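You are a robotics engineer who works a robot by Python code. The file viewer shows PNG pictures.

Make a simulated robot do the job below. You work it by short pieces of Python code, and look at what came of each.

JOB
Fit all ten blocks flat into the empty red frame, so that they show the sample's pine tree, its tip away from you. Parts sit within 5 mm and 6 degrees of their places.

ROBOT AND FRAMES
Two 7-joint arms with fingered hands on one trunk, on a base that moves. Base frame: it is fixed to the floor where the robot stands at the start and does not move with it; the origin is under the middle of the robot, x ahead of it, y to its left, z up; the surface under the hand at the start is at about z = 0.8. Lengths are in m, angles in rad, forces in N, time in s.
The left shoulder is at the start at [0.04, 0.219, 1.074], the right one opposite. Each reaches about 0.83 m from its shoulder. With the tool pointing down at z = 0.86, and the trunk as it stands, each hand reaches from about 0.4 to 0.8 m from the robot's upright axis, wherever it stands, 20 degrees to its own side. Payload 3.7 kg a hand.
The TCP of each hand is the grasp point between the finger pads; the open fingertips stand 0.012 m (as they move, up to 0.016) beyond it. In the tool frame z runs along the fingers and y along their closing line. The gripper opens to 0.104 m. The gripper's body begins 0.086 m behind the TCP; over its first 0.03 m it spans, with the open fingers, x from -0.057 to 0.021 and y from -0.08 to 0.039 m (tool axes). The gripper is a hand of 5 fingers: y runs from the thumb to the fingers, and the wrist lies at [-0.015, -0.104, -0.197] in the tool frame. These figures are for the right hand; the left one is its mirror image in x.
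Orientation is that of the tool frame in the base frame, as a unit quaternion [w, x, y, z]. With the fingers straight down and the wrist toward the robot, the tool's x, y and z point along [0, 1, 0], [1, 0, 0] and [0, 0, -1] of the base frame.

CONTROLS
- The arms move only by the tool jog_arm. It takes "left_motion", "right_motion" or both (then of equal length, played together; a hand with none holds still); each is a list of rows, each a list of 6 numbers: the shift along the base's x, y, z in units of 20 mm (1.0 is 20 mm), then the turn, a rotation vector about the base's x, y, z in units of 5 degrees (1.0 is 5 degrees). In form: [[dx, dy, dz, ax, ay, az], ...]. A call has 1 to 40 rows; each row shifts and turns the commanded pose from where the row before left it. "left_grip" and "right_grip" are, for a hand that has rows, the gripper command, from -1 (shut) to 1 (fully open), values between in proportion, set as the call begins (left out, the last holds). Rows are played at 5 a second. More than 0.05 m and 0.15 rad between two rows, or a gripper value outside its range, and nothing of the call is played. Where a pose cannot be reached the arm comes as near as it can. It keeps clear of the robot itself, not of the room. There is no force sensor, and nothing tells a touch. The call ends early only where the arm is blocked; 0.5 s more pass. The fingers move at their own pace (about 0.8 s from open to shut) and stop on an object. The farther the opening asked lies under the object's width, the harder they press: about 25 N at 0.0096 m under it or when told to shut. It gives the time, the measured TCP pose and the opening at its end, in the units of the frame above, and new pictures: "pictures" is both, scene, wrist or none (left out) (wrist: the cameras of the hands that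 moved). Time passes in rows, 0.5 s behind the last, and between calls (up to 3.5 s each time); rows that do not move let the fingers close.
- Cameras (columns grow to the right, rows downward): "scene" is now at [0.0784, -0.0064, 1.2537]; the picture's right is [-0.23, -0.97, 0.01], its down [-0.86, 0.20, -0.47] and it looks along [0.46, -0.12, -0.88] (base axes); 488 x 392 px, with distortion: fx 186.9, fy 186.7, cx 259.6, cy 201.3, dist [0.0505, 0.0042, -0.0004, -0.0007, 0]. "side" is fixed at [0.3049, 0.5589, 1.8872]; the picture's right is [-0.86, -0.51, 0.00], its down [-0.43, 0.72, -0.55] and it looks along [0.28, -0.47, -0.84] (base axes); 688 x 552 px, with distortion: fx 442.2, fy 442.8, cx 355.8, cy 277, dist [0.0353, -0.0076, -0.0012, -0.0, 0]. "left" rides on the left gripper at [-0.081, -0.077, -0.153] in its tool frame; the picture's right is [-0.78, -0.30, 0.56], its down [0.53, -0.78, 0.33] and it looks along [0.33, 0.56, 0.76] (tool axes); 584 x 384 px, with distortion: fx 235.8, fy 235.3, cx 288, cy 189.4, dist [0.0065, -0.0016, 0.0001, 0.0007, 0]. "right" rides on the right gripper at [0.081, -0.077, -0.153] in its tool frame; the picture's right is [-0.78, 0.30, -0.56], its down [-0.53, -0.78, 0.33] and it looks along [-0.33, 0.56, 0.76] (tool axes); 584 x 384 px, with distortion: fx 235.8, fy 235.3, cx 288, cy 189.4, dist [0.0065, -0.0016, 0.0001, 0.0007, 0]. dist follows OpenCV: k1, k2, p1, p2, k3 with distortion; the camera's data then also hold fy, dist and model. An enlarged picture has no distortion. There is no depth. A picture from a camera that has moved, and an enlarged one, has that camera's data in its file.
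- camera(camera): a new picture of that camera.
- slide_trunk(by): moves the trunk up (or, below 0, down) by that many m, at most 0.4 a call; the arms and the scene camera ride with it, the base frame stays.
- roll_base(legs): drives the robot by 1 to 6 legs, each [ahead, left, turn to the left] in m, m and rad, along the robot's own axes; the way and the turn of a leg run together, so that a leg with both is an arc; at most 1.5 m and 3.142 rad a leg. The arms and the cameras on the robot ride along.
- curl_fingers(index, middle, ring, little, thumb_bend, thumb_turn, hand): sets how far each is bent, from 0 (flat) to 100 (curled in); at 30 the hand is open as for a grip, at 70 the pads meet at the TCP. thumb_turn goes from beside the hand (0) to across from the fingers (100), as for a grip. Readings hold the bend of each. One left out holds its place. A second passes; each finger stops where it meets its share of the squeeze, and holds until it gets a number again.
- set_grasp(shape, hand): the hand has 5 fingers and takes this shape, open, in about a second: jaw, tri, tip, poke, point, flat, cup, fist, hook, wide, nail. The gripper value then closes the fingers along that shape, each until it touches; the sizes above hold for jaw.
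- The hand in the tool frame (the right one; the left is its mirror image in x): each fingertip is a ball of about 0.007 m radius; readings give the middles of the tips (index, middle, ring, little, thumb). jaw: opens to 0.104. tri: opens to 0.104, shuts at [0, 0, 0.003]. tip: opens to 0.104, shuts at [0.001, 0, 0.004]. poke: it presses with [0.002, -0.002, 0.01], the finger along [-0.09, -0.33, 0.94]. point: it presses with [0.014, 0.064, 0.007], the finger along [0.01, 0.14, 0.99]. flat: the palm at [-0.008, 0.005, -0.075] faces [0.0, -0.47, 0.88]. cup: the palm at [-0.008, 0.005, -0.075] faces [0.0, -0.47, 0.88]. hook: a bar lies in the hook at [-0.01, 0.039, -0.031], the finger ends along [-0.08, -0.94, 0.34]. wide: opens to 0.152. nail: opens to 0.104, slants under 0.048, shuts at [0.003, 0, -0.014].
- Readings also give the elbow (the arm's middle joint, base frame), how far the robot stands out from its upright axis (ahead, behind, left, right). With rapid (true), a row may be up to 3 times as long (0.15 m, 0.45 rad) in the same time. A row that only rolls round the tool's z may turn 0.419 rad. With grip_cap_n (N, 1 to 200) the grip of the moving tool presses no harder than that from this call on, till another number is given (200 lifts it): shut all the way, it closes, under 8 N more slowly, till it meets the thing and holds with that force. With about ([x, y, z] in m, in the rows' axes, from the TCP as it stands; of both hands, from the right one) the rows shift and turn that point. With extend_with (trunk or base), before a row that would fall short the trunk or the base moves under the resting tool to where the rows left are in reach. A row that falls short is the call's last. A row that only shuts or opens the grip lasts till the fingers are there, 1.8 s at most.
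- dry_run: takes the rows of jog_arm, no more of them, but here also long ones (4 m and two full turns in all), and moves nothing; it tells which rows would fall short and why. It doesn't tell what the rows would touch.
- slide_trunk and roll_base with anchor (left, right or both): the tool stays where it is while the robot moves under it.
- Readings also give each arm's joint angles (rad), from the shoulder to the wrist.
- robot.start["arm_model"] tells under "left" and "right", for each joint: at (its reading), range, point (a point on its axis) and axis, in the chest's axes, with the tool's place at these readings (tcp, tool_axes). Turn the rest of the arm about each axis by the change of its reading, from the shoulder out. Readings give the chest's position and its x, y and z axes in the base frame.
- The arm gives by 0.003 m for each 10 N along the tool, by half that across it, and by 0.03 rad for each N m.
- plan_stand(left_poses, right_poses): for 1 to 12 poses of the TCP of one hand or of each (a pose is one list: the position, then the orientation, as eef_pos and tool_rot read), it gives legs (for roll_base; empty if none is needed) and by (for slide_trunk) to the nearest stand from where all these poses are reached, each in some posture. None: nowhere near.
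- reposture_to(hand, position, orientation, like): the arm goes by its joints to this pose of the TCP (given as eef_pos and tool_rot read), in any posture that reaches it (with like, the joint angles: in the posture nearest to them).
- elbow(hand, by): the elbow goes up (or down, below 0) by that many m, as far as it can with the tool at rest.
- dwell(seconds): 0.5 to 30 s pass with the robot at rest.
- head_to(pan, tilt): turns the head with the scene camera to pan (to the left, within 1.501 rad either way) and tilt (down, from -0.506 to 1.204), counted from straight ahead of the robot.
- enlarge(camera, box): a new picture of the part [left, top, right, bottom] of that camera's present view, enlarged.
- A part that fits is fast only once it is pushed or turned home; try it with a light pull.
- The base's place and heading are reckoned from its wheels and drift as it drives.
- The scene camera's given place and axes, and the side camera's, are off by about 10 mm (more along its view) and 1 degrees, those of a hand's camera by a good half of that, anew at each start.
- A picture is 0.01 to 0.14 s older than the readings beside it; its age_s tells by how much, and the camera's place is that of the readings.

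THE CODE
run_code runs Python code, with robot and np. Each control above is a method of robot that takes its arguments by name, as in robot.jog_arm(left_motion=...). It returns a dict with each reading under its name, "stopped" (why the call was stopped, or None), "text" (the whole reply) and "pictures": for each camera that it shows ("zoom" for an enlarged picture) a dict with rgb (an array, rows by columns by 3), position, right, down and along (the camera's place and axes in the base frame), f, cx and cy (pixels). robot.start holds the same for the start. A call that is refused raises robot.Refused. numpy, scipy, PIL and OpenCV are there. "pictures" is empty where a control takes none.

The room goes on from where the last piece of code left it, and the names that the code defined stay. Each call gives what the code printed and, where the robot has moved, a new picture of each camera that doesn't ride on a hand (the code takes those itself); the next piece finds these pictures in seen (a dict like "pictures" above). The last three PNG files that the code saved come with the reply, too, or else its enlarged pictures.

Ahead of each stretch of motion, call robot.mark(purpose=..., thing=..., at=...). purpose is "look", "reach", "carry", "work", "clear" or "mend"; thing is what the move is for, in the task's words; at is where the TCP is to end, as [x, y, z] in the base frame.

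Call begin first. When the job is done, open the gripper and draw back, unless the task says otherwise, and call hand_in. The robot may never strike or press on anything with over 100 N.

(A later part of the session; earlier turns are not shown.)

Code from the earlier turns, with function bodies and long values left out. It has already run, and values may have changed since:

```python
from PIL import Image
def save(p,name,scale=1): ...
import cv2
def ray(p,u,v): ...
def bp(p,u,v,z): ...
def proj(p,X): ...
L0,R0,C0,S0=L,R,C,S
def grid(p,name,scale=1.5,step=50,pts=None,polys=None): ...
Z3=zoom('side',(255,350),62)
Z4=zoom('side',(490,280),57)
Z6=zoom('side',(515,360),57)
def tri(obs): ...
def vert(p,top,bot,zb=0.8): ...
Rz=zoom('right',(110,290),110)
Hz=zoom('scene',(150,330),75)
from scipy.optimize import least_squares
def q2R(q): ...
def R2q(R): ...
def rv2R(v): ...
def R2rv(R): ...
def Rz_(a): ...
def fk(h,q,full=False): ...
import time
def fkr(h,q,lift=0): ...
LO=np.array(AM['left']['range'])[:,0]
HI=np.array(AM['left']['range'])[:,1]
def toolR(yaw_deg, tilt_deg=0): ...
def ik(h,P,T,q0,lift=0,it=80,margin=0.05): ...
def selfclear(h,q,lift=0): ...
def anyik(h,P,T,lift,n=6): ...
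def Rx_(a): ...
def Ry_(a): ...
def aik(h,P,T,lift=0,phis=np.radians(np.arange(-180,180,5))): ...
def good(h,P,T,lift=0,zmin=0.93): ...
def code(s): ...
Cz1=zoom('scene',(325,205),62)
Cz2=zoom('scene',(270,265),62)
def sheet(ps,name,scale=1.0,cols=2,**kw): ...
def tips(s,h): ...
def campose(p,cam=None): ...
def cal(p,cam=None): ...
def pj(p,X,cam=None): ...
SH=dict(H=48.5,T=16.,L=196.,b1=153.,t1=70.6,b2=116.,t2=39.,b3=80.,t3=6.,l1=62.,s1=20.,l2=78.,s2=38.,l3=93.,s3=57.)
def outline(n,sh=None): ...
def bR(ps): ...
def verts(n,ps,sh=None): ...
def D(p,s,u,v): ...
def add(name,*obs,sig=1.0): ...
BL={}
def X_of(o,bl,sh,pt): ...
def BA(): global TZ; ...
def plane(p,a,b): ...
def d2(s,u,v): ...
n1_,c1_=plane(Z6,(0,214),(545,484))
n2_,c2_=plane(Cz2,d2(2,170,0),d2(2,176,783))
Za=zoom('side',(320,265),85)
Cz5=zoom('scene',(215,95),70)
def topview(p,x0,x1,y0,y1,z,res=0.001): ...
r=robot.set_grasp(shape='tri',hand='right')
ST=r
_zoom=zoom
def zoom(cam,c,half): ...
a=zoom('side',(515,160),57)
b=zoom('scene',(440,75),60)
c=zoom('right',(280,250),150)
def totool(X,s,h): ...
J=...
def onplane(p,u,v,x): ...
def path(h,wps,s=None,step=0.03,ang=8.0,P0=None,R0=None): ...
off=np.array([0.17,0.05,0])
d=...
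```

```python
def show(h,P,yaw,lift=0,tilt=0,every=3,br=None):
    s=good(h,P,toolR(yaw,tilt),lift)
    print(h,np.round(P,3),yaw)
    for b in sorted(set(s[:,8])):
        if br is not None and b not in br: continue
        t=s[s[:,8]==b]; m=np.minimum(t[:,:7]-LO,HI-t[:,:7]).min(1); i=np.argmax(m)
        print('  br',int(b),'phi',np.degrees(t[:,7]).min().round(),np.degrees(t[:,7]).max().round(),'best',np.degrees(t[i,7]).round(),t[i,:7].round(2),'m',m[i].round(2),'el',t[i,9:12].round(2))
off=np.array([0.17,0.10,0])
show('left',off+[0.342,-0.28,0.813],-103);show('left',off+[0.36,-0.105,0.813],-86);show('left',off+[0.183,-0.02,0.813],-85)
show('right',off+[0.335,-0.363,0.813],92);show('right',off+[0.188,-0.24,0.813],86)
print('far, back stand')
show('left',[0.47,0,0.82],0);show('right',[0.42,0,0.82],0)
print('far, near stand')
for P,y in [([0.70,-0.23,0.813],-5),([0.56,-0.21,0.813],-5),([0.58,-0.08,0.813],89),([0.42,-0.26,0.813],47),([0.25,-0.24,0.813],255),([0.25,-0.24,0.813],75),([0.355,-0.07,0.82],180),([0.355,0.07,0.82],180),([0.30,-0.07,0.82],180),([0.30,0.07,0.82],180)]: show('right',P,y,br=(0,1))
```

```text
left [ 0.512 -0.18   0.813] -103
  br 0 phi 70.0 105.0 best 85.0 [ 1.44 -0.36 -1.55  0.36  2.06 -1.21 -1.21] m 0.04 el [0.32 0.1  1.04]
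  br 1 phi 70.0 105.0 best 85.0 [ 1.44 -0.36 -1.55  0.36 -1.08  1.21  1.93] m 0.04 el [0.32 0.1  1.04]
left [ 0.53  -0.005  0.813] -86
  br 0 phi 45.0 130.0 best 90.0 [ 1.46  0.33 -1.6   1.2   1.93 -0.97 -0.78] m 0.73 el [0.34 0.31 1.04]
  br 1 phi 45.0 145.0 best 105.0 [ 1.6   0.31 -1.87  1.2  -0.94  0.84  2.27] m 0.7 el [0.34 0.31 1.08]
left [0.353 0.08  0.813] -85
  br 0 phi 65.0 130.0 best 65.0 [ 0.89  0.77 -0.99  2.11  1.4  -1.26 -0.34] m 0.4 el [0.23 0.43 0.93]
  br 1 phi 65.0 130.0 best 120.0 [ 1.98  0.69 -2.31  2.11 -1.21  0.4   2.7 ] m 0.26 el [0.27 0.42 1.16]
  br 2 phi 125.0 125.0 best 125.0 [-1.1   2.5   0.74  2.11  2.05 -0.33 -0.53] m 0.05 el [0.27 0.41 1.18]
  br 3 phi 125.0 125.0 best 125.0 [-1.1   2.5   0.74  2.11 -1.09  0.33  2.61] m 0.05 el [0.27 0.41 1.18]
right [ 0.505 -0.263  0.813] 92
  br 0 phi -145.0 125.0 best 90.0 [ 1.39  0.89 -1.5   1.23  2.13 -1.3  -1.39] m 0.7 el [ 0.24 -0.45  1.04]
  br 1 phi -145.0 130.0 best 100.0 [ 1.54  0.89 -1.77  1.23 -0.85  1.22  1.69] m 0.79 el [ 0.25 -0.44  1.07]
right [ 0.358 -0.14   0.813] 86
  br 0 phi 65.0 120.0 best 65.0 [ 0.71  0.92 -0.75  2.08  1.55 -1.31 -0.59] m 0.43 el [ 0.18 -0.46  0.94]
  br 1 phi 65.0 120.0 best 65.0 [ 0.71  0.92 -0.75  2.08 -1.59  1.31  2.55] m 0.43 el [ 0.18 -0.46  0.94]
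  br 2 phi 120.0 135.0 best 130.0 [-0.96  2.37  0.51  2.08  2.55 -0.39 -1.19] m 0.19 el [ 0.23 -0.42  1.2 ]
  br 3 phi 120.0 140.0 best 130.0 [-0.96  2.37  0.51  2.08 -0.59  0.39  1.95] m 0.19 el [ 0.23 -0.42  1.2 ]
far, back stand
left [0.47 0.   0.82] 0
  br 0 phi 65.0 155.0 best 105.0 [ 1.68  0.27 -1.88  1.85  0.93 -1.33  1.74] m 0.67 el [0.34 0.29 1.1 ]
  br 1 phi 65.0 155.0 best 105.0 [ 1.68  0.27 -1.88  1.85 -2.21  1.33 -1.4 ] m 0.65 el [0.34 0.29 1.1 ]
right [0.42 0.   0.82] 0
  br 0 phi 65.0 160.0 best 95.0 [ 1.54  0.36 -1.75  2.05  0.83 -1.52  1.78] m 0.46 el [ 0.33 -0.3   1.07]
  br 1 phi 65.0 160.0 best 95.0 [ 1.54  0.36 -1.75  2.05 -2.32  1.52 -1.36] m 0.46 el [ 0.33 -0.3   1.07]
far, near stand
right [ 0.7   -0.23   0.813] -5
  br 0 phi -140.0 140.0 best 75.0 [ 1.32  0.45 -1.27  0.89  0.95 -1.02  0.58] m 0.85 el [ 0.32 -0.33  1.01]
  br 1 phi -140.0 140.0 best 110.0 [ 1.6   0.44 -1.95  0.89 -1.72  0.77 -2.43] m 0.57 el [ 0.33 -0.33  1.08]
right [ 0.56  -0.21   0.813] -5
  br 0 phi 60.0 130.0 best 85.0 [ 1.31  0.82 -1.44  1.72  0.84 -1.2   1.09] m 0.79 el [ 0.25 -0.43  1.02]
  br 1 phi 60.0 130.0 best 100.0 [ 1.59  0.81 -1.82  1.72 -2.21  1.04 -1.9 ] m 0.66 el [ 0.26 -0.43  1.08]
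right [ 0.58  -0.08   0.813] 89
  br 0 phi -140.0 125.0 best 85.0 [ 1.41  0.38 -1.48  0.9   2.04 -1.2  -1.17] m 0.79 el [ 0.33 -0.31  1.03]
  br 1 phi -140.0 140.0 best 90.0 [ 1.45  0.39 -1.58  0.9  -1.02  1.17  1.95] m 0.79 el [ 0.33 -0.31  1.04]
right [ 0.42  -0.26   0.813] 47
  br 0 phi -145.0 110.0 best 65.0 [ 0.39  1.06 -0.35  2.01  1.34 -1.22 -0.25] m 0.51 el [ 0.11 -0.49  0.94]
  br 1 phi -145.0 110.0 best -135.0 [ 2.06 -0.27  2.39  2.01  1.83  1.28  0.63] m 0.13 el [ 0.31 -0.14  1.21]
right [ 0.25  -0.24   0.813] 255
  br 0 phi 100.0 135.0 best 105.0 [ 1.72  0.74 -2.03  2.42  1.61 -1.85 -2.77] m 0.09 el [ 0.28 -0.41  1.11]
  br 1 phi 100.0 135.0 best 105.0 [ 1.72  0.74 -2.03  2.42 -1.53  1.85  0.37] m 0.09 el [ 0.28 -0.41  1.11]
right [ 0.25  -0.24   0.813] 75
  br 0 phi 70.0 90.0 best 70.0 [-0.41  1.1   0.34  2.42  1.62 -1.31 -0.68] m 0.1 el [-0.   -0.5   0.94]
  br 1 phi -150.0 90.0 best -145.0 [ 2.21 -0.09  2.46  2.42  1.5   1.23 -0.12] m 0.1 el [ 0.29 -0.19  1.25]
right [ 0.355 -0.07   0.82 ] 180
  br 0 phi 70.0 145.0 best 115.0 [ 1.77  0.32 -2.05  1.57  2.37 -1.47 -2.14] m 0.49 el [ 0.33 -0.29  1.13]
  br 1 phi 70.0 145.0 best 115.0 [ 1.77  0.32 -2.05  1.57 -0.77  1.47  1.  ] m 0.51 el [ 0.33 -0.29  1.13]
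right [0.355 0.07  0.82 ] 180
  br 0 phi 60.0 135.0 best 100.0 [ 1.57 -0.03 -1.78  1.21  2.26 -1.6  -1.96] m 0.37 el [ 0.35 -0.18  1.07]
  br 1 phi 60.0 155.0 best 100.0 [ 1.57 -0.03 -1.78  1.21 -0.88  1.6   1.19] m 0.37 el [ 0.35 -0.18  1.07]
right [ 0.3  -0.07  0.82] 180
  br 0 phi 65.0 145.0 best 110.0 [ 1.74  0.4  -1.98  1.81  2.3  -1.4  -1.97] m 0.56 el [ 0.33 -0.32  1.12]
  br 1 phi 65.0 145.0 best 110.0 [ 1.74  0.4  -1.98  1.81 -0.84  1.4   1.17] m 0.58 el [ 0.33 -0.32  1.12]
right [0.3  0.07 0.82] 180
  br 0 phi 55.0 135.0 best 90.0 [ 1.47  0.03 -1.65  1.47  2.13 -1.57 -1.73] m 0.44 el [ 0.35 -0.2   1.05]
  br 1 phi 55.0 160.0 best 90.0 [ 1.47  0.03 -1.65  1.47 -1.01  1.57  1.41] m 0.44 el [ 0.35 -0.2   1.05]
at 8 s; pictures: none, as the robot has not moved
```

```python
from scipy.ndimage import map_coordinates, gaussian_filter
EDGES=[(i,(i+1)%4,4,i) for i in range(4)]+[(4+i,4+(i+1)%4,5,i) for i in range(4)]+[(i,4+i,i,(i-1)%4) for i in range(4)]
def faces(V):
    c=V.mean(0); N=[];Dd=[]
    for f in [(i,(i+1)%4,4+i) for i in range(4)]+[(0,1,2),(4,5,6)]:
        n=np.cross(V[f[1]]-V[f[0]],V[f[2]]-V[f[0]]); n/=np.linalg.norm(n)
        if n@(V[f[0]]-c)<0:n=-n
        N.append(n);Dd.append(n@V[f[0]])
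    return np.array(N),np.array(Dd)
def hidden(o,X,V,grow=0.0003):
    N,Dd=faces(V); d=X-o; den=d@N.T; num=(Dd+grow)-N@o
    with np.errstate(all='ignore'): t=num/den
    tin=np.where(den<0,t,-np.inf).max(1); tout=np.where(den>0,t,np.inf).min(1)
    return (tin<tout)&(tin<1-0.0015/np.linalg.norm(d,axis=1))&(tout>0)
def handcaps(s,h):
    m=np.array([-1,1,1]) if h=='left' else np.ones(3); ft=np.array(s[h+'_fingertips'])*m; C_=[]
    for i,(kn,bul) in enumerate([([0.012,0.030,-0.078],0.004),([-0.008,0.030,-0.082],0.018)]):
        kn=np.array(kn); mid=(kn+ft[i])/2+[0,bul+max(0,0.059-ft[i][1])*0.25,0]; C_+=[(ft[i],mid,0.0115),(mid,kn,0.012)]
    tb=np.array([0,-0.03,-0.075]); tm=np.array([0,(-0.043+ft[4][1])/2+0.008,-0.045])
    C_+=[(ft[4],tm,0.0125),(tm+[0,0,-0.015],tb,0.02),(np.array([-0.028,0.028,-0.037]),np.array([-0.028,-0.005,-0.04]),0.014),(np.array([-0.04,0.025,-0.045]),np.array([-0.036,-0.005,-0.05]),0.013),(np.array([-0.028,0.028,-0.037]),np.array([-0.03,0.025,-0.08]),0.016)]
    for x in (0.003,-0.018,-0.038): C_.append((np.array([x,0.02,-0.088]),np.array([x*0.5-0.008,-0.045,-0.125]),0.024))
    C_.append((np.array([-0.015,-0.05,-0.13]),np.array([-0.015,-0.104,-0.197]),0.04))
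    R=q2R(s[h+'_tool_rot']);P=np.array(s[h+'_eef_pos'])
    out=[(P+R@(a*m),P+R@(b*m),r) for a,b,r in C_]
    out.append((P+R@(np.array([-0.015,-0.104,-0.197])*m),np.array(s[h+'_elbow']),0.05))
    return out
def capshide(o,X,caps):
    hid=np.zeros(len(X),bool); d=X-o; Ln=np.linalg.norm(d,axis=1); u=d/Ln[:,None]
    for a,b,r in caps:
        c=np.linspace(a,b,max(2,int(np.linalg.norm(b-a)/r*2)+1))-o; t=np.clip(u@c.T,0,Ln[:,None])
        hid|=(((c**2).sum(1)[None]-2*t*(u@c.T)+t*t)<r*r).any(1)
    return hid
def lab(p):
    if '_lab' not in p:
        im=cv2.cvtColor(np.ascontiguousarray(p['rgb']).astype(np.uint8),cv2.COLOR_RGB2LAB).astype(np.float32)
        p['_lab']=gaussian_filter(im,(1.0,1.0,0))*np.array([1,1.5,1.5],np.float32)
    return p['_lab']
def samples(p,V,others=(),sp=5,edges=None,cam=None):
    o,_=campose(p,cam); N,Dd=faces(V); vis=(N@o-Dd)/np.linalg.norm(o-V.mean(0)); out=[]
    for k,(i,j,f1,f2) in enumerate(EDGES):
        if edges is not None and k not in edges: continue
        if max(vis[f1],vis[f2])<0.02: continue
        if k>=4 and vis[f2 if k<8 else (f1 if vis[f1]>vis[f2] else f2)]<0.15: continue
        if k<4 and 0<vis[f2]<0.15: continue
        q=pj(p,V[[i,j]],cam); n=int(np.linalg.norm(q[1]-q[0])/sp); Le=np.linalg.norm(V[i]-V[j])
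        if n<2 or Le<0.005: continue
        for t in np.linspace(0.002/Le,1-0.002/Le,min(n,40)): out.append((i,j,t))
    if not out: return np.zeros((0,3))
    A=np.array(out); X=V[A[:,0].astype(int)]*(1-A[:,2:])+V[A[:,1].astype(int)]*A[:,2:]; ok=np.ones(len(A),bool)
    for W in others: ok&=~hidden(o,X,W)
    if 'st' in p:
        G=p.get('G')
        for h in ('left','right'): ok&=~capshide(o,X,handcaps(p['st'],h)[:(-2 if p['cam']==h else None)])
    q=pj(p,X,cam);H_,W_=p['rgb'].shape[:2]; ok&=(q[:,0]>6)&(q[:,0]<W_-7)&(q[:,1]>6)&(q[:,1]<H_-7)
    return A[ok]
def sX(V,A): return V[A[:,0].astype(int)]*(1-A[:,2:])+V[A[:,1].astype(int)]*A[:,2:]
def search(p,V,A,rad,cam=None):
    q=pj(p,sX(V,A),cam); e=pj(p,V[A[:,1].astype(int)],cam)-pj(p,V[A[:,0].astype(int)],cam); e/=np.linalg.norm(e,axis=1)[:,None]; n=np.c_[-e[:,1],e[:,0]]
    s=np.arange(-rad-1,rad+1.01,0.5); im=lab(p); pr=0
    for a in (-1.5,0,1.5):
        g=q[:,None]+s[None,:,None]*n[:,None]+a*e[:,None]
        pr=pr+np.stack([map_coordinates(im[...,c],[g[...,1],g[...,0]],order=1,mode='nearest') for c in range(3)],-1)/3
    gr=np.linalg.norm(pr[:,2:]-pr[:,:-2],axis=2); s=s[1:-1]
    pk=np.zeros_like(gr); m=(gr[:,1:-1]>=gr[:,2:])&(gr[:,1:-1]>=gr[:,:-2]); pk[:,1:-1]=np.where(m,gr[:,1:-1],0)
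    sc=np.minimum(pk,12)*np.exp(-0.5*(s/(0.7*rad))**2); k=np.clip(sc.argmax(1),1,len(s)-2); ii=np.arange(len(k))
    a,b,c=gr[ii,k-1],gr[ii,k],gr[ii,k+1]; den=a-2*b+c; ds=np.where(np.abs(den)>1e-6,0.5*(a-c)/np.where(den==0,1,den),0).clip(-1,1)
    w=np.where(pk[ii,k]>2,np.minimum(b,12)/12,0)
    return q+(s[k]+0.5*ds)[:,None]*n,n,w
def mmpx(p,X): return np.linalg.norm(X-p['position'])/p['f']*1000
def coarse(n,ps,pics,others=(),rng_=0.012):
    best=None;V=verts(n,ps); sc=0; gs=np.arange(-rng_,rng_+1e-9,0.001); DX,DY=np.meshgrid(gs,gs,indexing='ij'); Dl=np.c_[DX.ravel(),DY.ravel(),np.zeros(DX.size)]
    for p in pics:
        A=samples(p,V,others,sp=8)
        if not len(A): continue
        im=gaussian_filter(lab(p),(1.5,1.5,0)); gy,gx=np.gradient(im,axis=(0,1))
        e=pj(p,V[A[:,1].astype(int)])-pj(p,V[A[:,0].astype(int)]); e/=np.linalg.norm(e,axis=1)[:,None]
        q=pj(p,(sX(V,A)[None]+Dl[:,None]).reshape(-1,3)); u=np.clip(q[:,0].round().astype(int),0,im.shape[1]-1);v=np.clip(q[:,1].round().astype(int),0,im.shape[0]-1); ee=np.tile(e,(len(Dl),1))
        sc=sc+np.minimum(np.linalg.norm(-gx[v,u]*ee[:,1:]+gy[v,u]*ee[:,:1],axis=1),8).reshape(len(Dl),-1).mean(1)
    ps=ps.copy(); ps[:3]+=Dl[np.argmax(sc)]; return ps
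def fit(n,ps,pics,others=(),free=(0,1,3),rads=(3,2,1.2,0.8),co=0,edges=None,verbose=True):
    ps=np.array(ps,float); free=list(free)
    if co: ps=coarse(n,ps,pics,others,co)
    ps0=ps.copy(); sg=np.array([.01,.01,.005,.2,.1,.1])
    for rad in rads:
        V=verts(n,ps); M=[]
        for p in pics:
            A=samples(p,V,others,edges=edges)
            if len(A): k=mmpx(p,ps[:3]); M.append((p,A,*search(p,V,A,max(2.5,rad/k)),k))
        def f(x):
            q=ps.copy(); q[free]=x; V=verts(n,q)
            return np.concatenate([((pj(p,sX(V,A))-t)*nn).sum(1)*k*w for p,A,t,nn,w,k in M]+[0.3*(x-ps0[free])/sg[free]])
        s=least_squares(f,ps[free],loss='cauchy',f_scale=rad*0.3,x_scale=sg[free]); ps[free]=s.x
    if verbose:
        i=0;txt=''
        for p,A,t,nn,w,k in M:
            rr=s.fun[i:i+len(A)];i+=len(A); g=w>0.3; txt+=' %s n%d/%d med%.2f'%(p['cam'],g.sum(),len(A),np.median(np.abs(rr[g]/w[g])) if g.any() else -1)
        print(n,ps[:3].round(4),np.degrees(ps[3:]).round(1),txt)
    return ps
def overlay(p,Vs,name=None,scale=1.5,pts=None):
    im=cv2.resize(np.ascontiguousarray(p['rgb']).astype(np.uint8),None,fx=scale,fy=scale,interpolation=cv2.INTER_CUBIC)
    for i,V in enumerate(Vs):
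        A=samples(p,V,[W for j,W in enumerate(Vs) if j!=i],sp=6)
        if len(A):
            for q in (pj(p,sX(V,A))+.5)*scale-.5: cv2.circle(im,(int(round(q[0]*16)),int(round(q[1]*16))),16,(255,0,255),-1,cv2.LINE_AA,4)
    if pts is not None:
        for q in (pj(p,pts)+.5)*scale-.5:
            if np.abs(q).max()<5000: cv2.circle(im,(int(round(q[0])),int(round(q[1]))),3,(0,255,255),1,cv2.LINE_AA)
    if name: Image.fromarray(im).save(name)
    return im
def tile(ims,name,cols=2):
    w=max(i.shape[1] for i in ims);h=max(i.shape[0] for i in ims); o=np.zeros((h*((len(ims)+cols-1)//cols),w*cols,3),np.uint8)
    for i,m in enumerate(ims): o[(i//cols)*h:(i//cols)*h+m.shape[0],(i%cols)*w:(i%cols)*w+m.shape[1]]=m
    Image.fromarray(o).save(name)
def oth(n,B=None): B=B or BL; return [verts(k,B[k]) for k in B if k!=n]
t0=time.time()
for n in ('n1','n2','n3'):
    for pics in ([Z4],[Cz1],[Rz],[Z4,Cz1,Rz,Hz]):
        if n=='n1' and pics[0] is Rz: continue
        fit(n,BL[n]+[0.004,-0.003,0,0,0,0],pics,oth(n),co=0.008,free=(0,1,3) if len(pics)==1 else range(6))
print(time.time()-t0)
Vs=[verts(k,BL[k]) for k in BL]
tile([overlay(p,Vs,scale=1.0) for p in (Z4,Z3,Cz1,Rz)],'a.png')
```

```text
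n1 [ 0.3736 -0.1045  0.8023] [-85.9   0.   -0. ]  side n70/70 med0.12
n1 [ 0.3742 -0.104   0.8023] [-85.6   0.   -0. ]  scene n81/81 med0.34
n1 [ 0.3734 -0.1029  0.8046] [-85.   -1.7   0.9]  side n71/71 med0.09 scene n81/81 med0.21
n2 [ 0.3282 -0.2794  0.8024] [-103.2    0.     0. ]  side n130/131 med0.25
n2 [ 0.3285 -0.2787  0.8024] [-103.6    0.     0. ]  scene n71/71 med0.28
n2 [ 0.328  -0.2785  0.8024] [-103.    0.    0.]  right n93/93 med0.30
n2 [ 0.3281 -0.2786  0.8035] [-1.031e+02  5.000e-01  1.000e-01]  side n127/129 med0.21 scene n72/72 med0.31 right n94/94 med0.21 scene n73/73 med0.30
n3 [ 0.304  -0.3651  0.8025] [92.3 -1.  -0.1]  side n143/143 med0.14
n3 [ 0.3042 -0.3645  0.8025] [92.5 -1.  -0.1]  scene n95/95 med0.30
n3 [ 0.3038 -0.3646  0.8025] [91.8 -1.  -0.1]  right n67/68 med0.13
n3 [ 0.304  -0.3645  0.8032] [92.3 -1.  -0.1]  side n143/143 med0.16 scene n94/94 med0.69 right n67/68 med0.21 scene n110/110 med0.31
4.010060548782349
at 8 s; pictures: a.png
```

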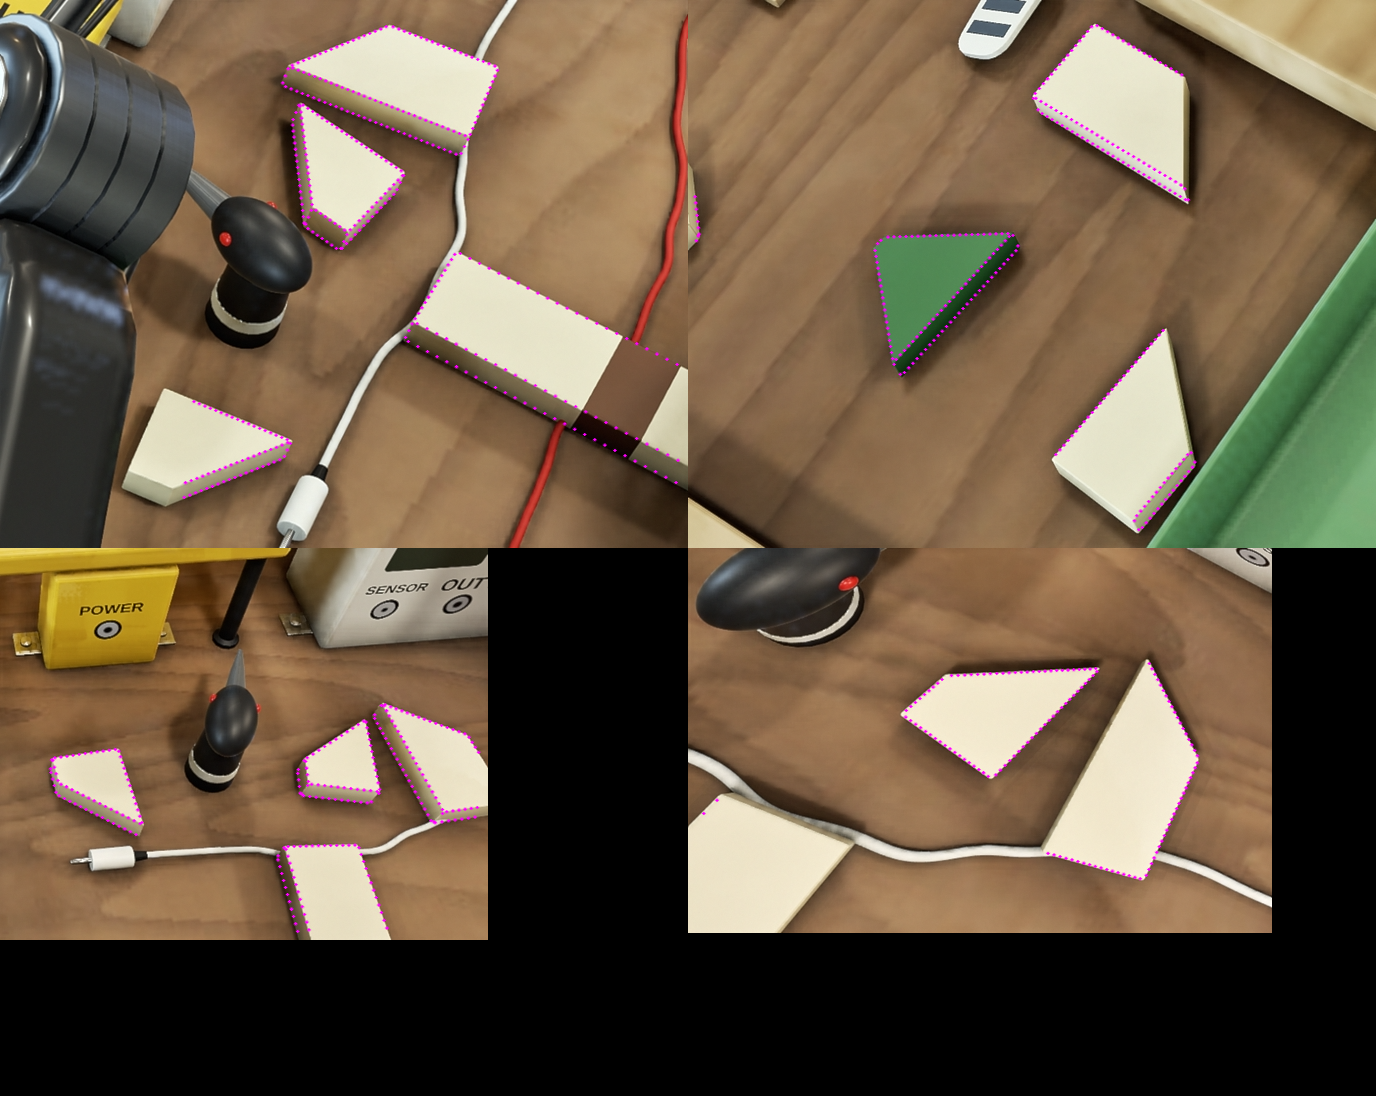

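```python
robot.mark(purpose='reach',thing='the five near blocks',at=[0.25,-0.578,1.057])
r=robot.roll_base(legs=[[-0.15,-0.20,0]]); ST=r; print(r['text'])
def look(cam,X,size=0.09):
    """enlarged picture round the point X, about 'size' m to each side"""
    full=robot.camera(camera=cam)['pictures'][cam]; full['cam']=cam
    q=proj(cal(full),X)[0]; d=(np.array(X)-full['position'])@np.array(full['along'])
    W={'side':688,'scene':488}.get(cam,584); half=min(W/2,max(W/12,full['f']*size/d*(1.25 if cam in('side','scene') else 1.5)))
    return zoom(cam,q,half)
def cen(n,B=None): return verts(n,(B or BL)[n]).mean(0)
BO={k:v.copy() for k,v in BL.items()}; PIC2={}
for n in ('n1','n2','n3','bar','gB'):
    p=look('scene',cen(n),0.11 if n in('bar','gB') else 0.07); PIC2[n]=p
    BO[n]=fit(n,BL[n],[p],oth(n),co=0.012); print('   shift',((BO[n]-BL[n])[:2]*1000).round(1),np.degrees(BO[n][3]-BL[n][3]).round(2))
tile([overlay(p,[verts(k,BO[k]) for k in BO],scale=1.0) for p in PIC2.values()],'a.png',3)
```

```text
t: 10.3
left_eef_pos: [0.3593, -0.1182, 1.0554]
left_tool_rot: [0.002, 0.708, 0.706, 0.001]
left_grip_width: 0.1035
left_shape: jaw
left_bend: [30.0, 30.0, 30.0, 30.0, 30.0, 97.0]
left_fingertips: [[-0.0056, 0.0579, 0.0027], [0.0111, 0.059, 0.0039], [0.0278, 0.0598, 0.0], [0.0429, 0.0569, -0.0188], [-0.0003, -0.0587, 0.0023]]
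left_joint angles: [1.866, 0.463, -1.386, 1.676, -1.876, 1.632, -1.969]
left_elbow: [0.1688, 0.1494, 1.1635]
right_eef_pos: [0.248, -0.5724, 1.0578]
right_tool_rot: [0.002, 0.708, 0.706, 0.0]
right_grip_width: 0.1022
right_shape: tri
right_bend: [31.0, 30.0, 95.0, 96.0, 30.0, 97.0]
right_fingertips: [[0.009, 0.0582, 0.0032], [-0.0088, 0.0591, 0.0047], [-0.0254, -0.0075, -0.0547], [-0.0358, -0.0077, -0.061], [-0.0001, -0.06, 0.0022]]
right_joint angles: [0.124, 1.89, 0.26, 1.984, 1.726, -1.21, 0.511]
right_elbow: [-0.1064, -0.7124, 1.1792]
trunk travel left (down, up): [-0.311, 0.161]
robot x, y, heading: [-0.1477, -0.1948, -0.01]
stands out: [0.588, 0.399, 0.42, 0.583]
chest position: [-0.1605, -0.1831, 1.074]
chest axes: [[1.0, -0.003, 0.0085], [0.0031, 1.0, -0.0083], [-0.0084, 0.0083, 0.9999]]
head pan, tilt: [-0.098, 0.949]
n1 [ 0.3744 -0.1029  0.8023] [-86.3   0.   -0. ]  scene n72/74 med0.17
   shift [-0.1  1. ] -0.1
n2 [ 0.3277 -0.2784  0.8024] [-103.1    0.     0. ]  scene n87/87 med0.33
   shift [-0.6  0.8] 0.23
n3 [ 0.3035 -0.3636  0.8025] [92.6 -1.  -0.1]  scene n136/138 med0.22
   shift [-0.6  1.3] 0.15
bar [ 0.1864 -0.2381  0.8033] [-94.2   0.1  -0.3]  scene n138/138 med0.20
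   shift [-1.3  1.2] 0.25
gB [ 0.1826 -0.0183  0.8023] [-85.2  -0.    0. ]  scene n162/163 med0.22
   shift [-0.4  1.3] -0.11
at 10 s; pictures: scene, side, a.png
```

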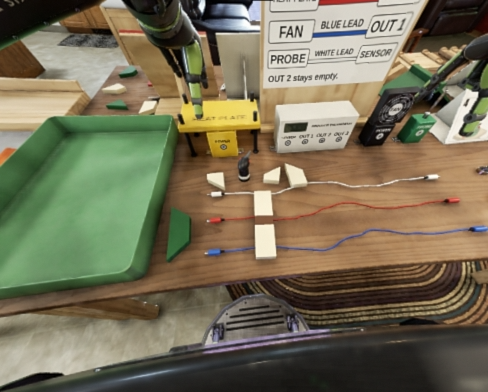

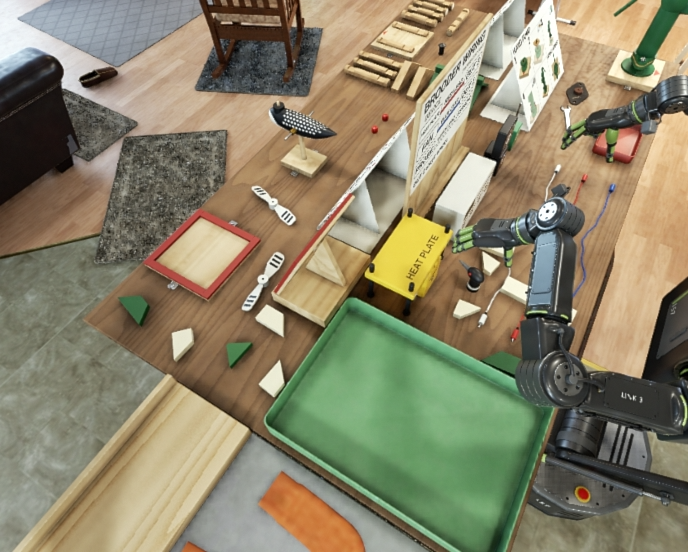

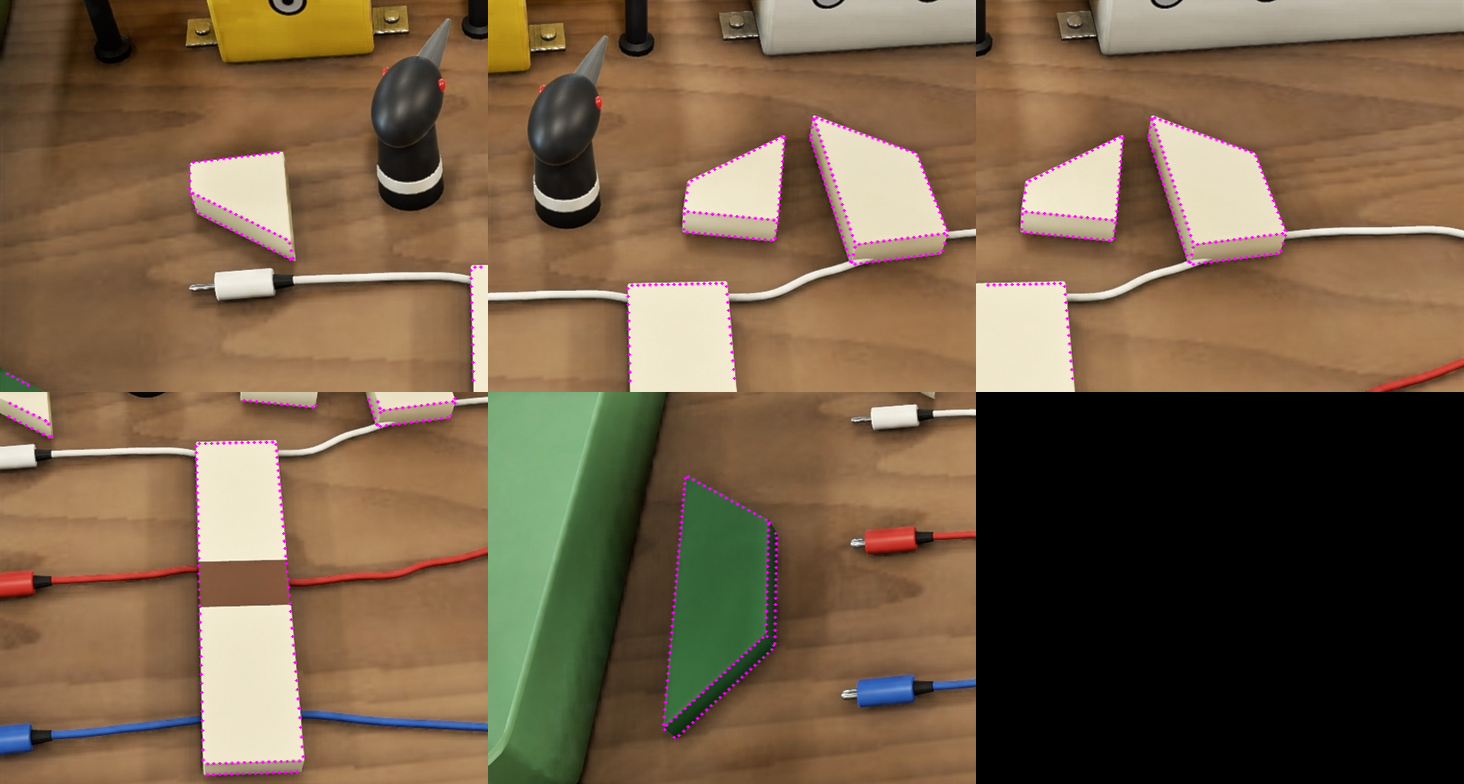

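```python
def rel(P,T,s=None):
    s=s or ST; x,y,th=s['robot x, y, heading']; R=Rz_(-th)
    return R@(np.array(P)-[x,y,0]),R@T
def unrel(P,s=None):
    s=s or ST; x,y,th=s['robot x, y, heading']; return np.array(P)@Rz_(th).T+[x,y,0]
def liftof(s=None): s=s or ST; return s['chest position'][2]-1.0745
def pick_q(h,P,T,phi=85,br=0):
    s=good(h,*rel(P,T),liftof()); s=s[s[:,8]==br]; return s[np.argmin(np.abs(np.degrees(s[:,7])-phi)),:7]
def swing(h,q1,n=11):
    q0=np.array(ST[h+'_joint angles'])
    for a in np.linspace(0,1,n):
        p,t,pts,_=fkr(h,q0*(1-a)+q1*a,liftof()); print(round(a,1),unrel(p).round(3),'wrist',unrel(pts[5]).round(2),'el',unrel(pts[3]).round(2))
def gpose(n,ps,u,depth,kind='TD',tipz=0.008,tilt=0):
    """TCP pose for a grip across the row: u along the block from its origin, tips 'depth' under its top"""
    R=bR(ps); c=ps[:3]+R@[u,0,SH['T']/1000-depth]; yaw=np.degrees(ps[3])+(0 if kind=='TD' else 180); T=toolR(yaw,tilt)
    return c-T@[0,0,tipz],T
P3,T3=gpose('n3',BO['n3'],0.038,0.006); print(P3)
qR=pick_q('right',P3+[0,0,0.11],T3,85); print(qR.round(2)); swing('right',qR)
P1,T1=gpose('n1',BO['n1'],0.014,0.006); print(P1)
qL=pick_q('left',P1+[-0.04,0.02,0.14],T1,90); print(qL.round(2)); swing('left',qL)
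```

```text
[ 0.34139283 -0.36164767  0.82073839]
[ 1.6   0.8  -1.46  1.43  2.13 -1.35 -1.01]
0.0 [ 0.25  -0.577  1.058] wrist [ 0.14 -0.59  1.25] el [-0.12 -0.7   1.18]
0.1 [ 0.246 -0.596  1.034] wrist [ 0.15 -0.63  1.23] el [-0.12 -0.72  1.15]
0.2 [ 0.247 -0.599  1.008] wrist [ 0.16 -0.66  1.2 ] el [-0.12 -0.72  1.11]
0.3 [ 0.255 -0.589  0.981] wrist [ 0.17 -0.67  1.17] el [-0.1  -0.72  1.08]
0.4 [ 0.267 -0.567  0.958] wrist [ 0.2  -0.67  1.14] el [-0.08 -0.72  1.06]
0.5 [ 0.281 -0.536  0.941] wrist [ 0.23 -0.66  1.12] el [-0.05 -0.71  1.04]
0.6 [ 0.296 -0.499  0.929] wrist [ 0.26 -0.63  1.11] el [-0.01 -0.7   1.03]
0.7 [ 0.31  -0.459  0.924] wrist [ 0.29 -0.6   1.1 ] el [ 0.02 -0.69  1.03]
0.8 [ 0.322 -0.421  0.922] wrist [ 0.32 -0.55  1.1 ] el [ 0.06 -0.67  1.04]
0.9 [ 0.332 -0.388  0.925] wrist [ 0.34 -0.51  1.11] el [ 0.09 -0.65  1.06]
1.0 [ 0.342 -0.362  0.931] wrist [ 0.36 -0.47  1.13] el [ 0.12 -0.62  1.09]
[ 0.36041868 -0.10379422  0.82041044]
[ 1.75  0.75 -1.57  1.62  2.1  -1.18 -0.68]
0.0 [ 0.365 -0.125  1.054] wrist [ 0.26 -0.11  1.25] el [0.17 0.15 1.16]
0.1 [ 0.31  -0.2    1.048] wrist [ 0.27 -0.1   1.24] el [0.16 0.16 1.16]
0.2 [ 0.263 -0.258  1.094] wrist [ 0.28 -0.08  1.23] el [0.16 0.17 1.15]
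0.3 [ 0.255 -0.287  1.173] wrist [ 0.29 -0.07  1.23] el [0.16 0.18 1.15]
0.4 [ 0.296 -0.281  1.248] wrist [ 0.3  -0.06  1.22] el [0.15 0.19 1.14]
0.5 [ 0.374 -0.245  1.282] wrist [ 0.3  -0.05  1.21] el [0.15 0.2  1.14]
0.6 [ 0.455 -0.193  1.256] wrist [ 0.31 -0.03  1.2 ] el [0.15 0.2  1.13]
0.7 [ 0.502 -0.142  1.177] wrist [ 0.31 -0.02  1.19] el [0.14 0.21 1.13]
0.8 [ 0.491 -0.107  1.075] wrist [ 0.32 -0.01  1.18] el [0.14 0.22 1.13]
0.9 [ 0.423 -0.09   0.993] wrist [0.32 0.01 1.17] el [0.13 0.23 1.12]
1.0 [ 0.32  -0.084  0.96 ] wrist [0.33 0.02 1.16] el [0.13 0.23 1.12]
at 10 s; pictures: none, as the robot has not moved
```

```python
robot.mark(purpose='reach',thing='small cream block',at=[float(v) for v in P1])
r=robot.set_grasp(shape='tri',hand='left'); ST=r
try:
    r=robot.reposture_to(hand='left',position=[float(v) for v in P1+[-0.03,0.02,0.13]],orientation=R2q(T1),like=[float(v) for v in qL]); ST=r
    print(r['text'])
except robot.Refused as e: print('refused',e)
```

```text
t: 17.4
left_eef_pos: [0.3296, -0.0838, 0.9507]
left_tool_rot: [0.001, 0.999, 0.032, 0.0]
left_grip_width: 0.102
left_shape: tri
left_bend: [31.0, 30.0, 95.0, 96.0, 30.0, 97.0]
left_fingertips: [[-0.0095, 0.0577, 0.0031], [0.0094, 0.0594, 0.0037], [0.0254, -0.0062, -0.0548], [0.0357, -0.0078, -0.0618], [-0.0001, -0.06, 0.0017]]
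left_joint angles: [1.726, 0.709, -1.578, 1.548, 2.1, -1.173, -0.721]
left_elbow: [0.1421, 0.2172, 1.1111]
right_eef_pos: [0.2476, -0.5723, 1.057]
right_tool_rot: [0.002, 0.708, 0.706, 0.0]
right_grip_width: 0.1022
right_shape: tri
right_bend: [31.0, 30.0, 95.0, 96.0, 30.0, 97.0]
right_fingertips: [[0.009, 0.0582, 0.0032], [-0.0088, 0.0591, 0.0047], [-0.0254, -0.0075, -0.0547], [-0.0358, -0.0077, -0.061], [-0.0001, -0.06, 0.0022]]
right_joint angles: [0.129, 1.883, 0.255, 1.984, 1.723, -1.213, 0.51]
right_elbow: [-0.1076, -0.7131, 1.1773]
trunk travel left (down, up): [-0.311, 0.161]
robot x, y, heading: [-0.1477, -0.1948, -0.01]
stands out: [0.545, 0.399, 0.486, 0.583]
chest position: [-0.1603, -0.1827, 1.0743]
chest axes: [[1.0, -0.0029, 0.0083], [0.003, 1.0, -0.0086], [-0.0083, 0.0086, 0.9999]]
head pan, tilt: [-0.098, 0.949]
at 17 s; pictures: scene, side
```

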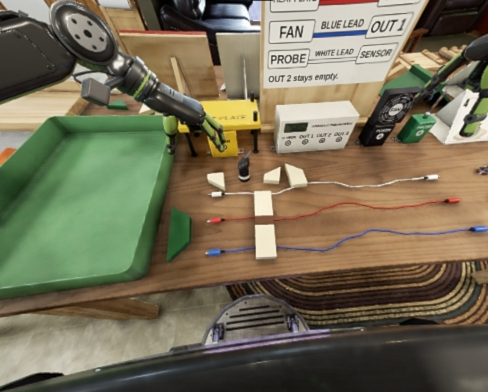

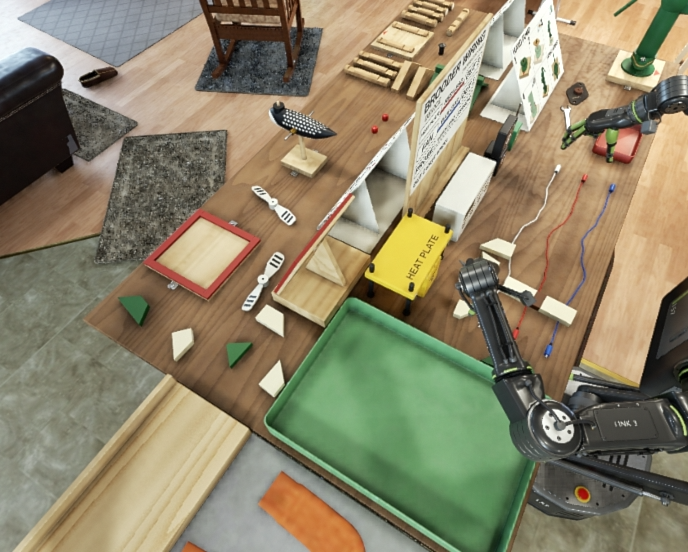

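```python
CALP=[]   # (picture, names of blocks at rest in it, stand)
for n in ('n1','n2','gB'):
    p=look('left',cen(n,BO),0.06 if n!='gB' else 0.1); CALP.append((p,n))
robot.mark(purpose='reach',thing='large cream block',at=[float(v) for v in P3])
r=robot.reposture_to(hand='right',position=[float(v) for v in P3+[0,0,0.11]],orientation=R2q(T3),like=[float(v) for v in qR]); ST=r
def brief(s=None,hs=('left','right')):
    s=s or ST
    for h in hs:
        R=q2R(s[h+'_tool_rot']); print(h,np.round(s[h+'_eef_pos'],4),'yaw %.1f'%np.degrees(np.arctan2(R[1,1],R[0,1])),'z',R[:,2].round(3),'w',s[h+'_grip_width'],'q',np.round(s[h+'_joint angles'],2),'el',np.round(s[h+'_elbow'],2))
        print('   tips',np.round(np.array(s[h+'_fingertips'])[[0,1,4]]*1000,1).tolist(),s[h+'_bend'])
    print('t',s['t'],'stopped',s['stopped'],'base',s['robot x, y, heading'],'chest',s['chest position'])
brief()
for n in ('n3','n2','bar'):
    p=look('right',cen(n,BO),0.06 if n!='bar' else 0.11); CALP.append((p,n))
for p,n in CALP:
    try: q=fit(n,BO[n],[p],oth(n,BO),co=0.006); print('   shift',((q-BO[n])[:2]*1000).round(1))
    except Exception as e: print(n,'fail',e)
tile([overlay(p,[verts(k,BO[k]) for k in BO],scale=0.85) for p,n in CALP],'a.png',3)
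```

```text
left [ 0.33   -0.0841  0.9504] yaw -86.3 z [ 0.    -0.002 -1.   ] w 0.102 q [ 1.75  0.71 -1.61  1.56  2.12 -1.15 -0.73] el [0.14 0.22 1.12]
   tips [[-9.5, 57.7, 3.1], [9.4, 59.4, 3.7], [-0.1, -60.0, 1.7]] [31.0, 30.0, 95.0, 96.0, 30.0, 97.0]
right [ 0.3405 -0.3612  0.9322] yaw 92.5 z [-0.002  0.002 -1.   ] w 0.1022 q [ 1.54  0.8  -1.37  1.43  2.08 -1.39 -1.  ] el [ 0.12 -0.63  1.07]
   tips [[9.0, 58.2, 3.2], [-8.8, 59.1, 4.7], [-0.1, -60.0, 2.2]] [31.0, 30.0, 95.0, 96.0, 30.0, 97.0]
t 20.8 stopped None base [-0.1477, -0.1948, -0.01] chest [-0.1601, -0.1823, 1.0775]
n1 [ 0.3715 -0.1061  0.8023] [-86.4   0.   -0. ]  left n183/185 med0.13
   shift [-2.9 -3.2]
n2 [ 0.3246 -0.2789  0.8024] [-103.4    0.     0. ]  left n128/133 med0.12
   shift [-3.1 -0.6]
gB [ 0.1818 -0.0207  0.8023] [-85.6  -0.    0. ]  left n60/60 med0.06
   shift [-0.8 -2.4]
n3 [ 0.3044 -0.3637  0.8025] [92.5 -1.  -0.1]  right n140/162 med0.12
   shift [ 1.  -0.1]
n2 [ 0.3293 -0.278   0.8024] [-103.3    0.     0. ]  right n136/143 med0.12
   shift [1.6 0.4]
bar [ 0.1875 -0.2385  0.8033] [-94.    0.1  -0.3]  right n154/158 med0.23
   shift [ 1.  -0.4]
at 21 s; pictures: scene, side, a.png
```

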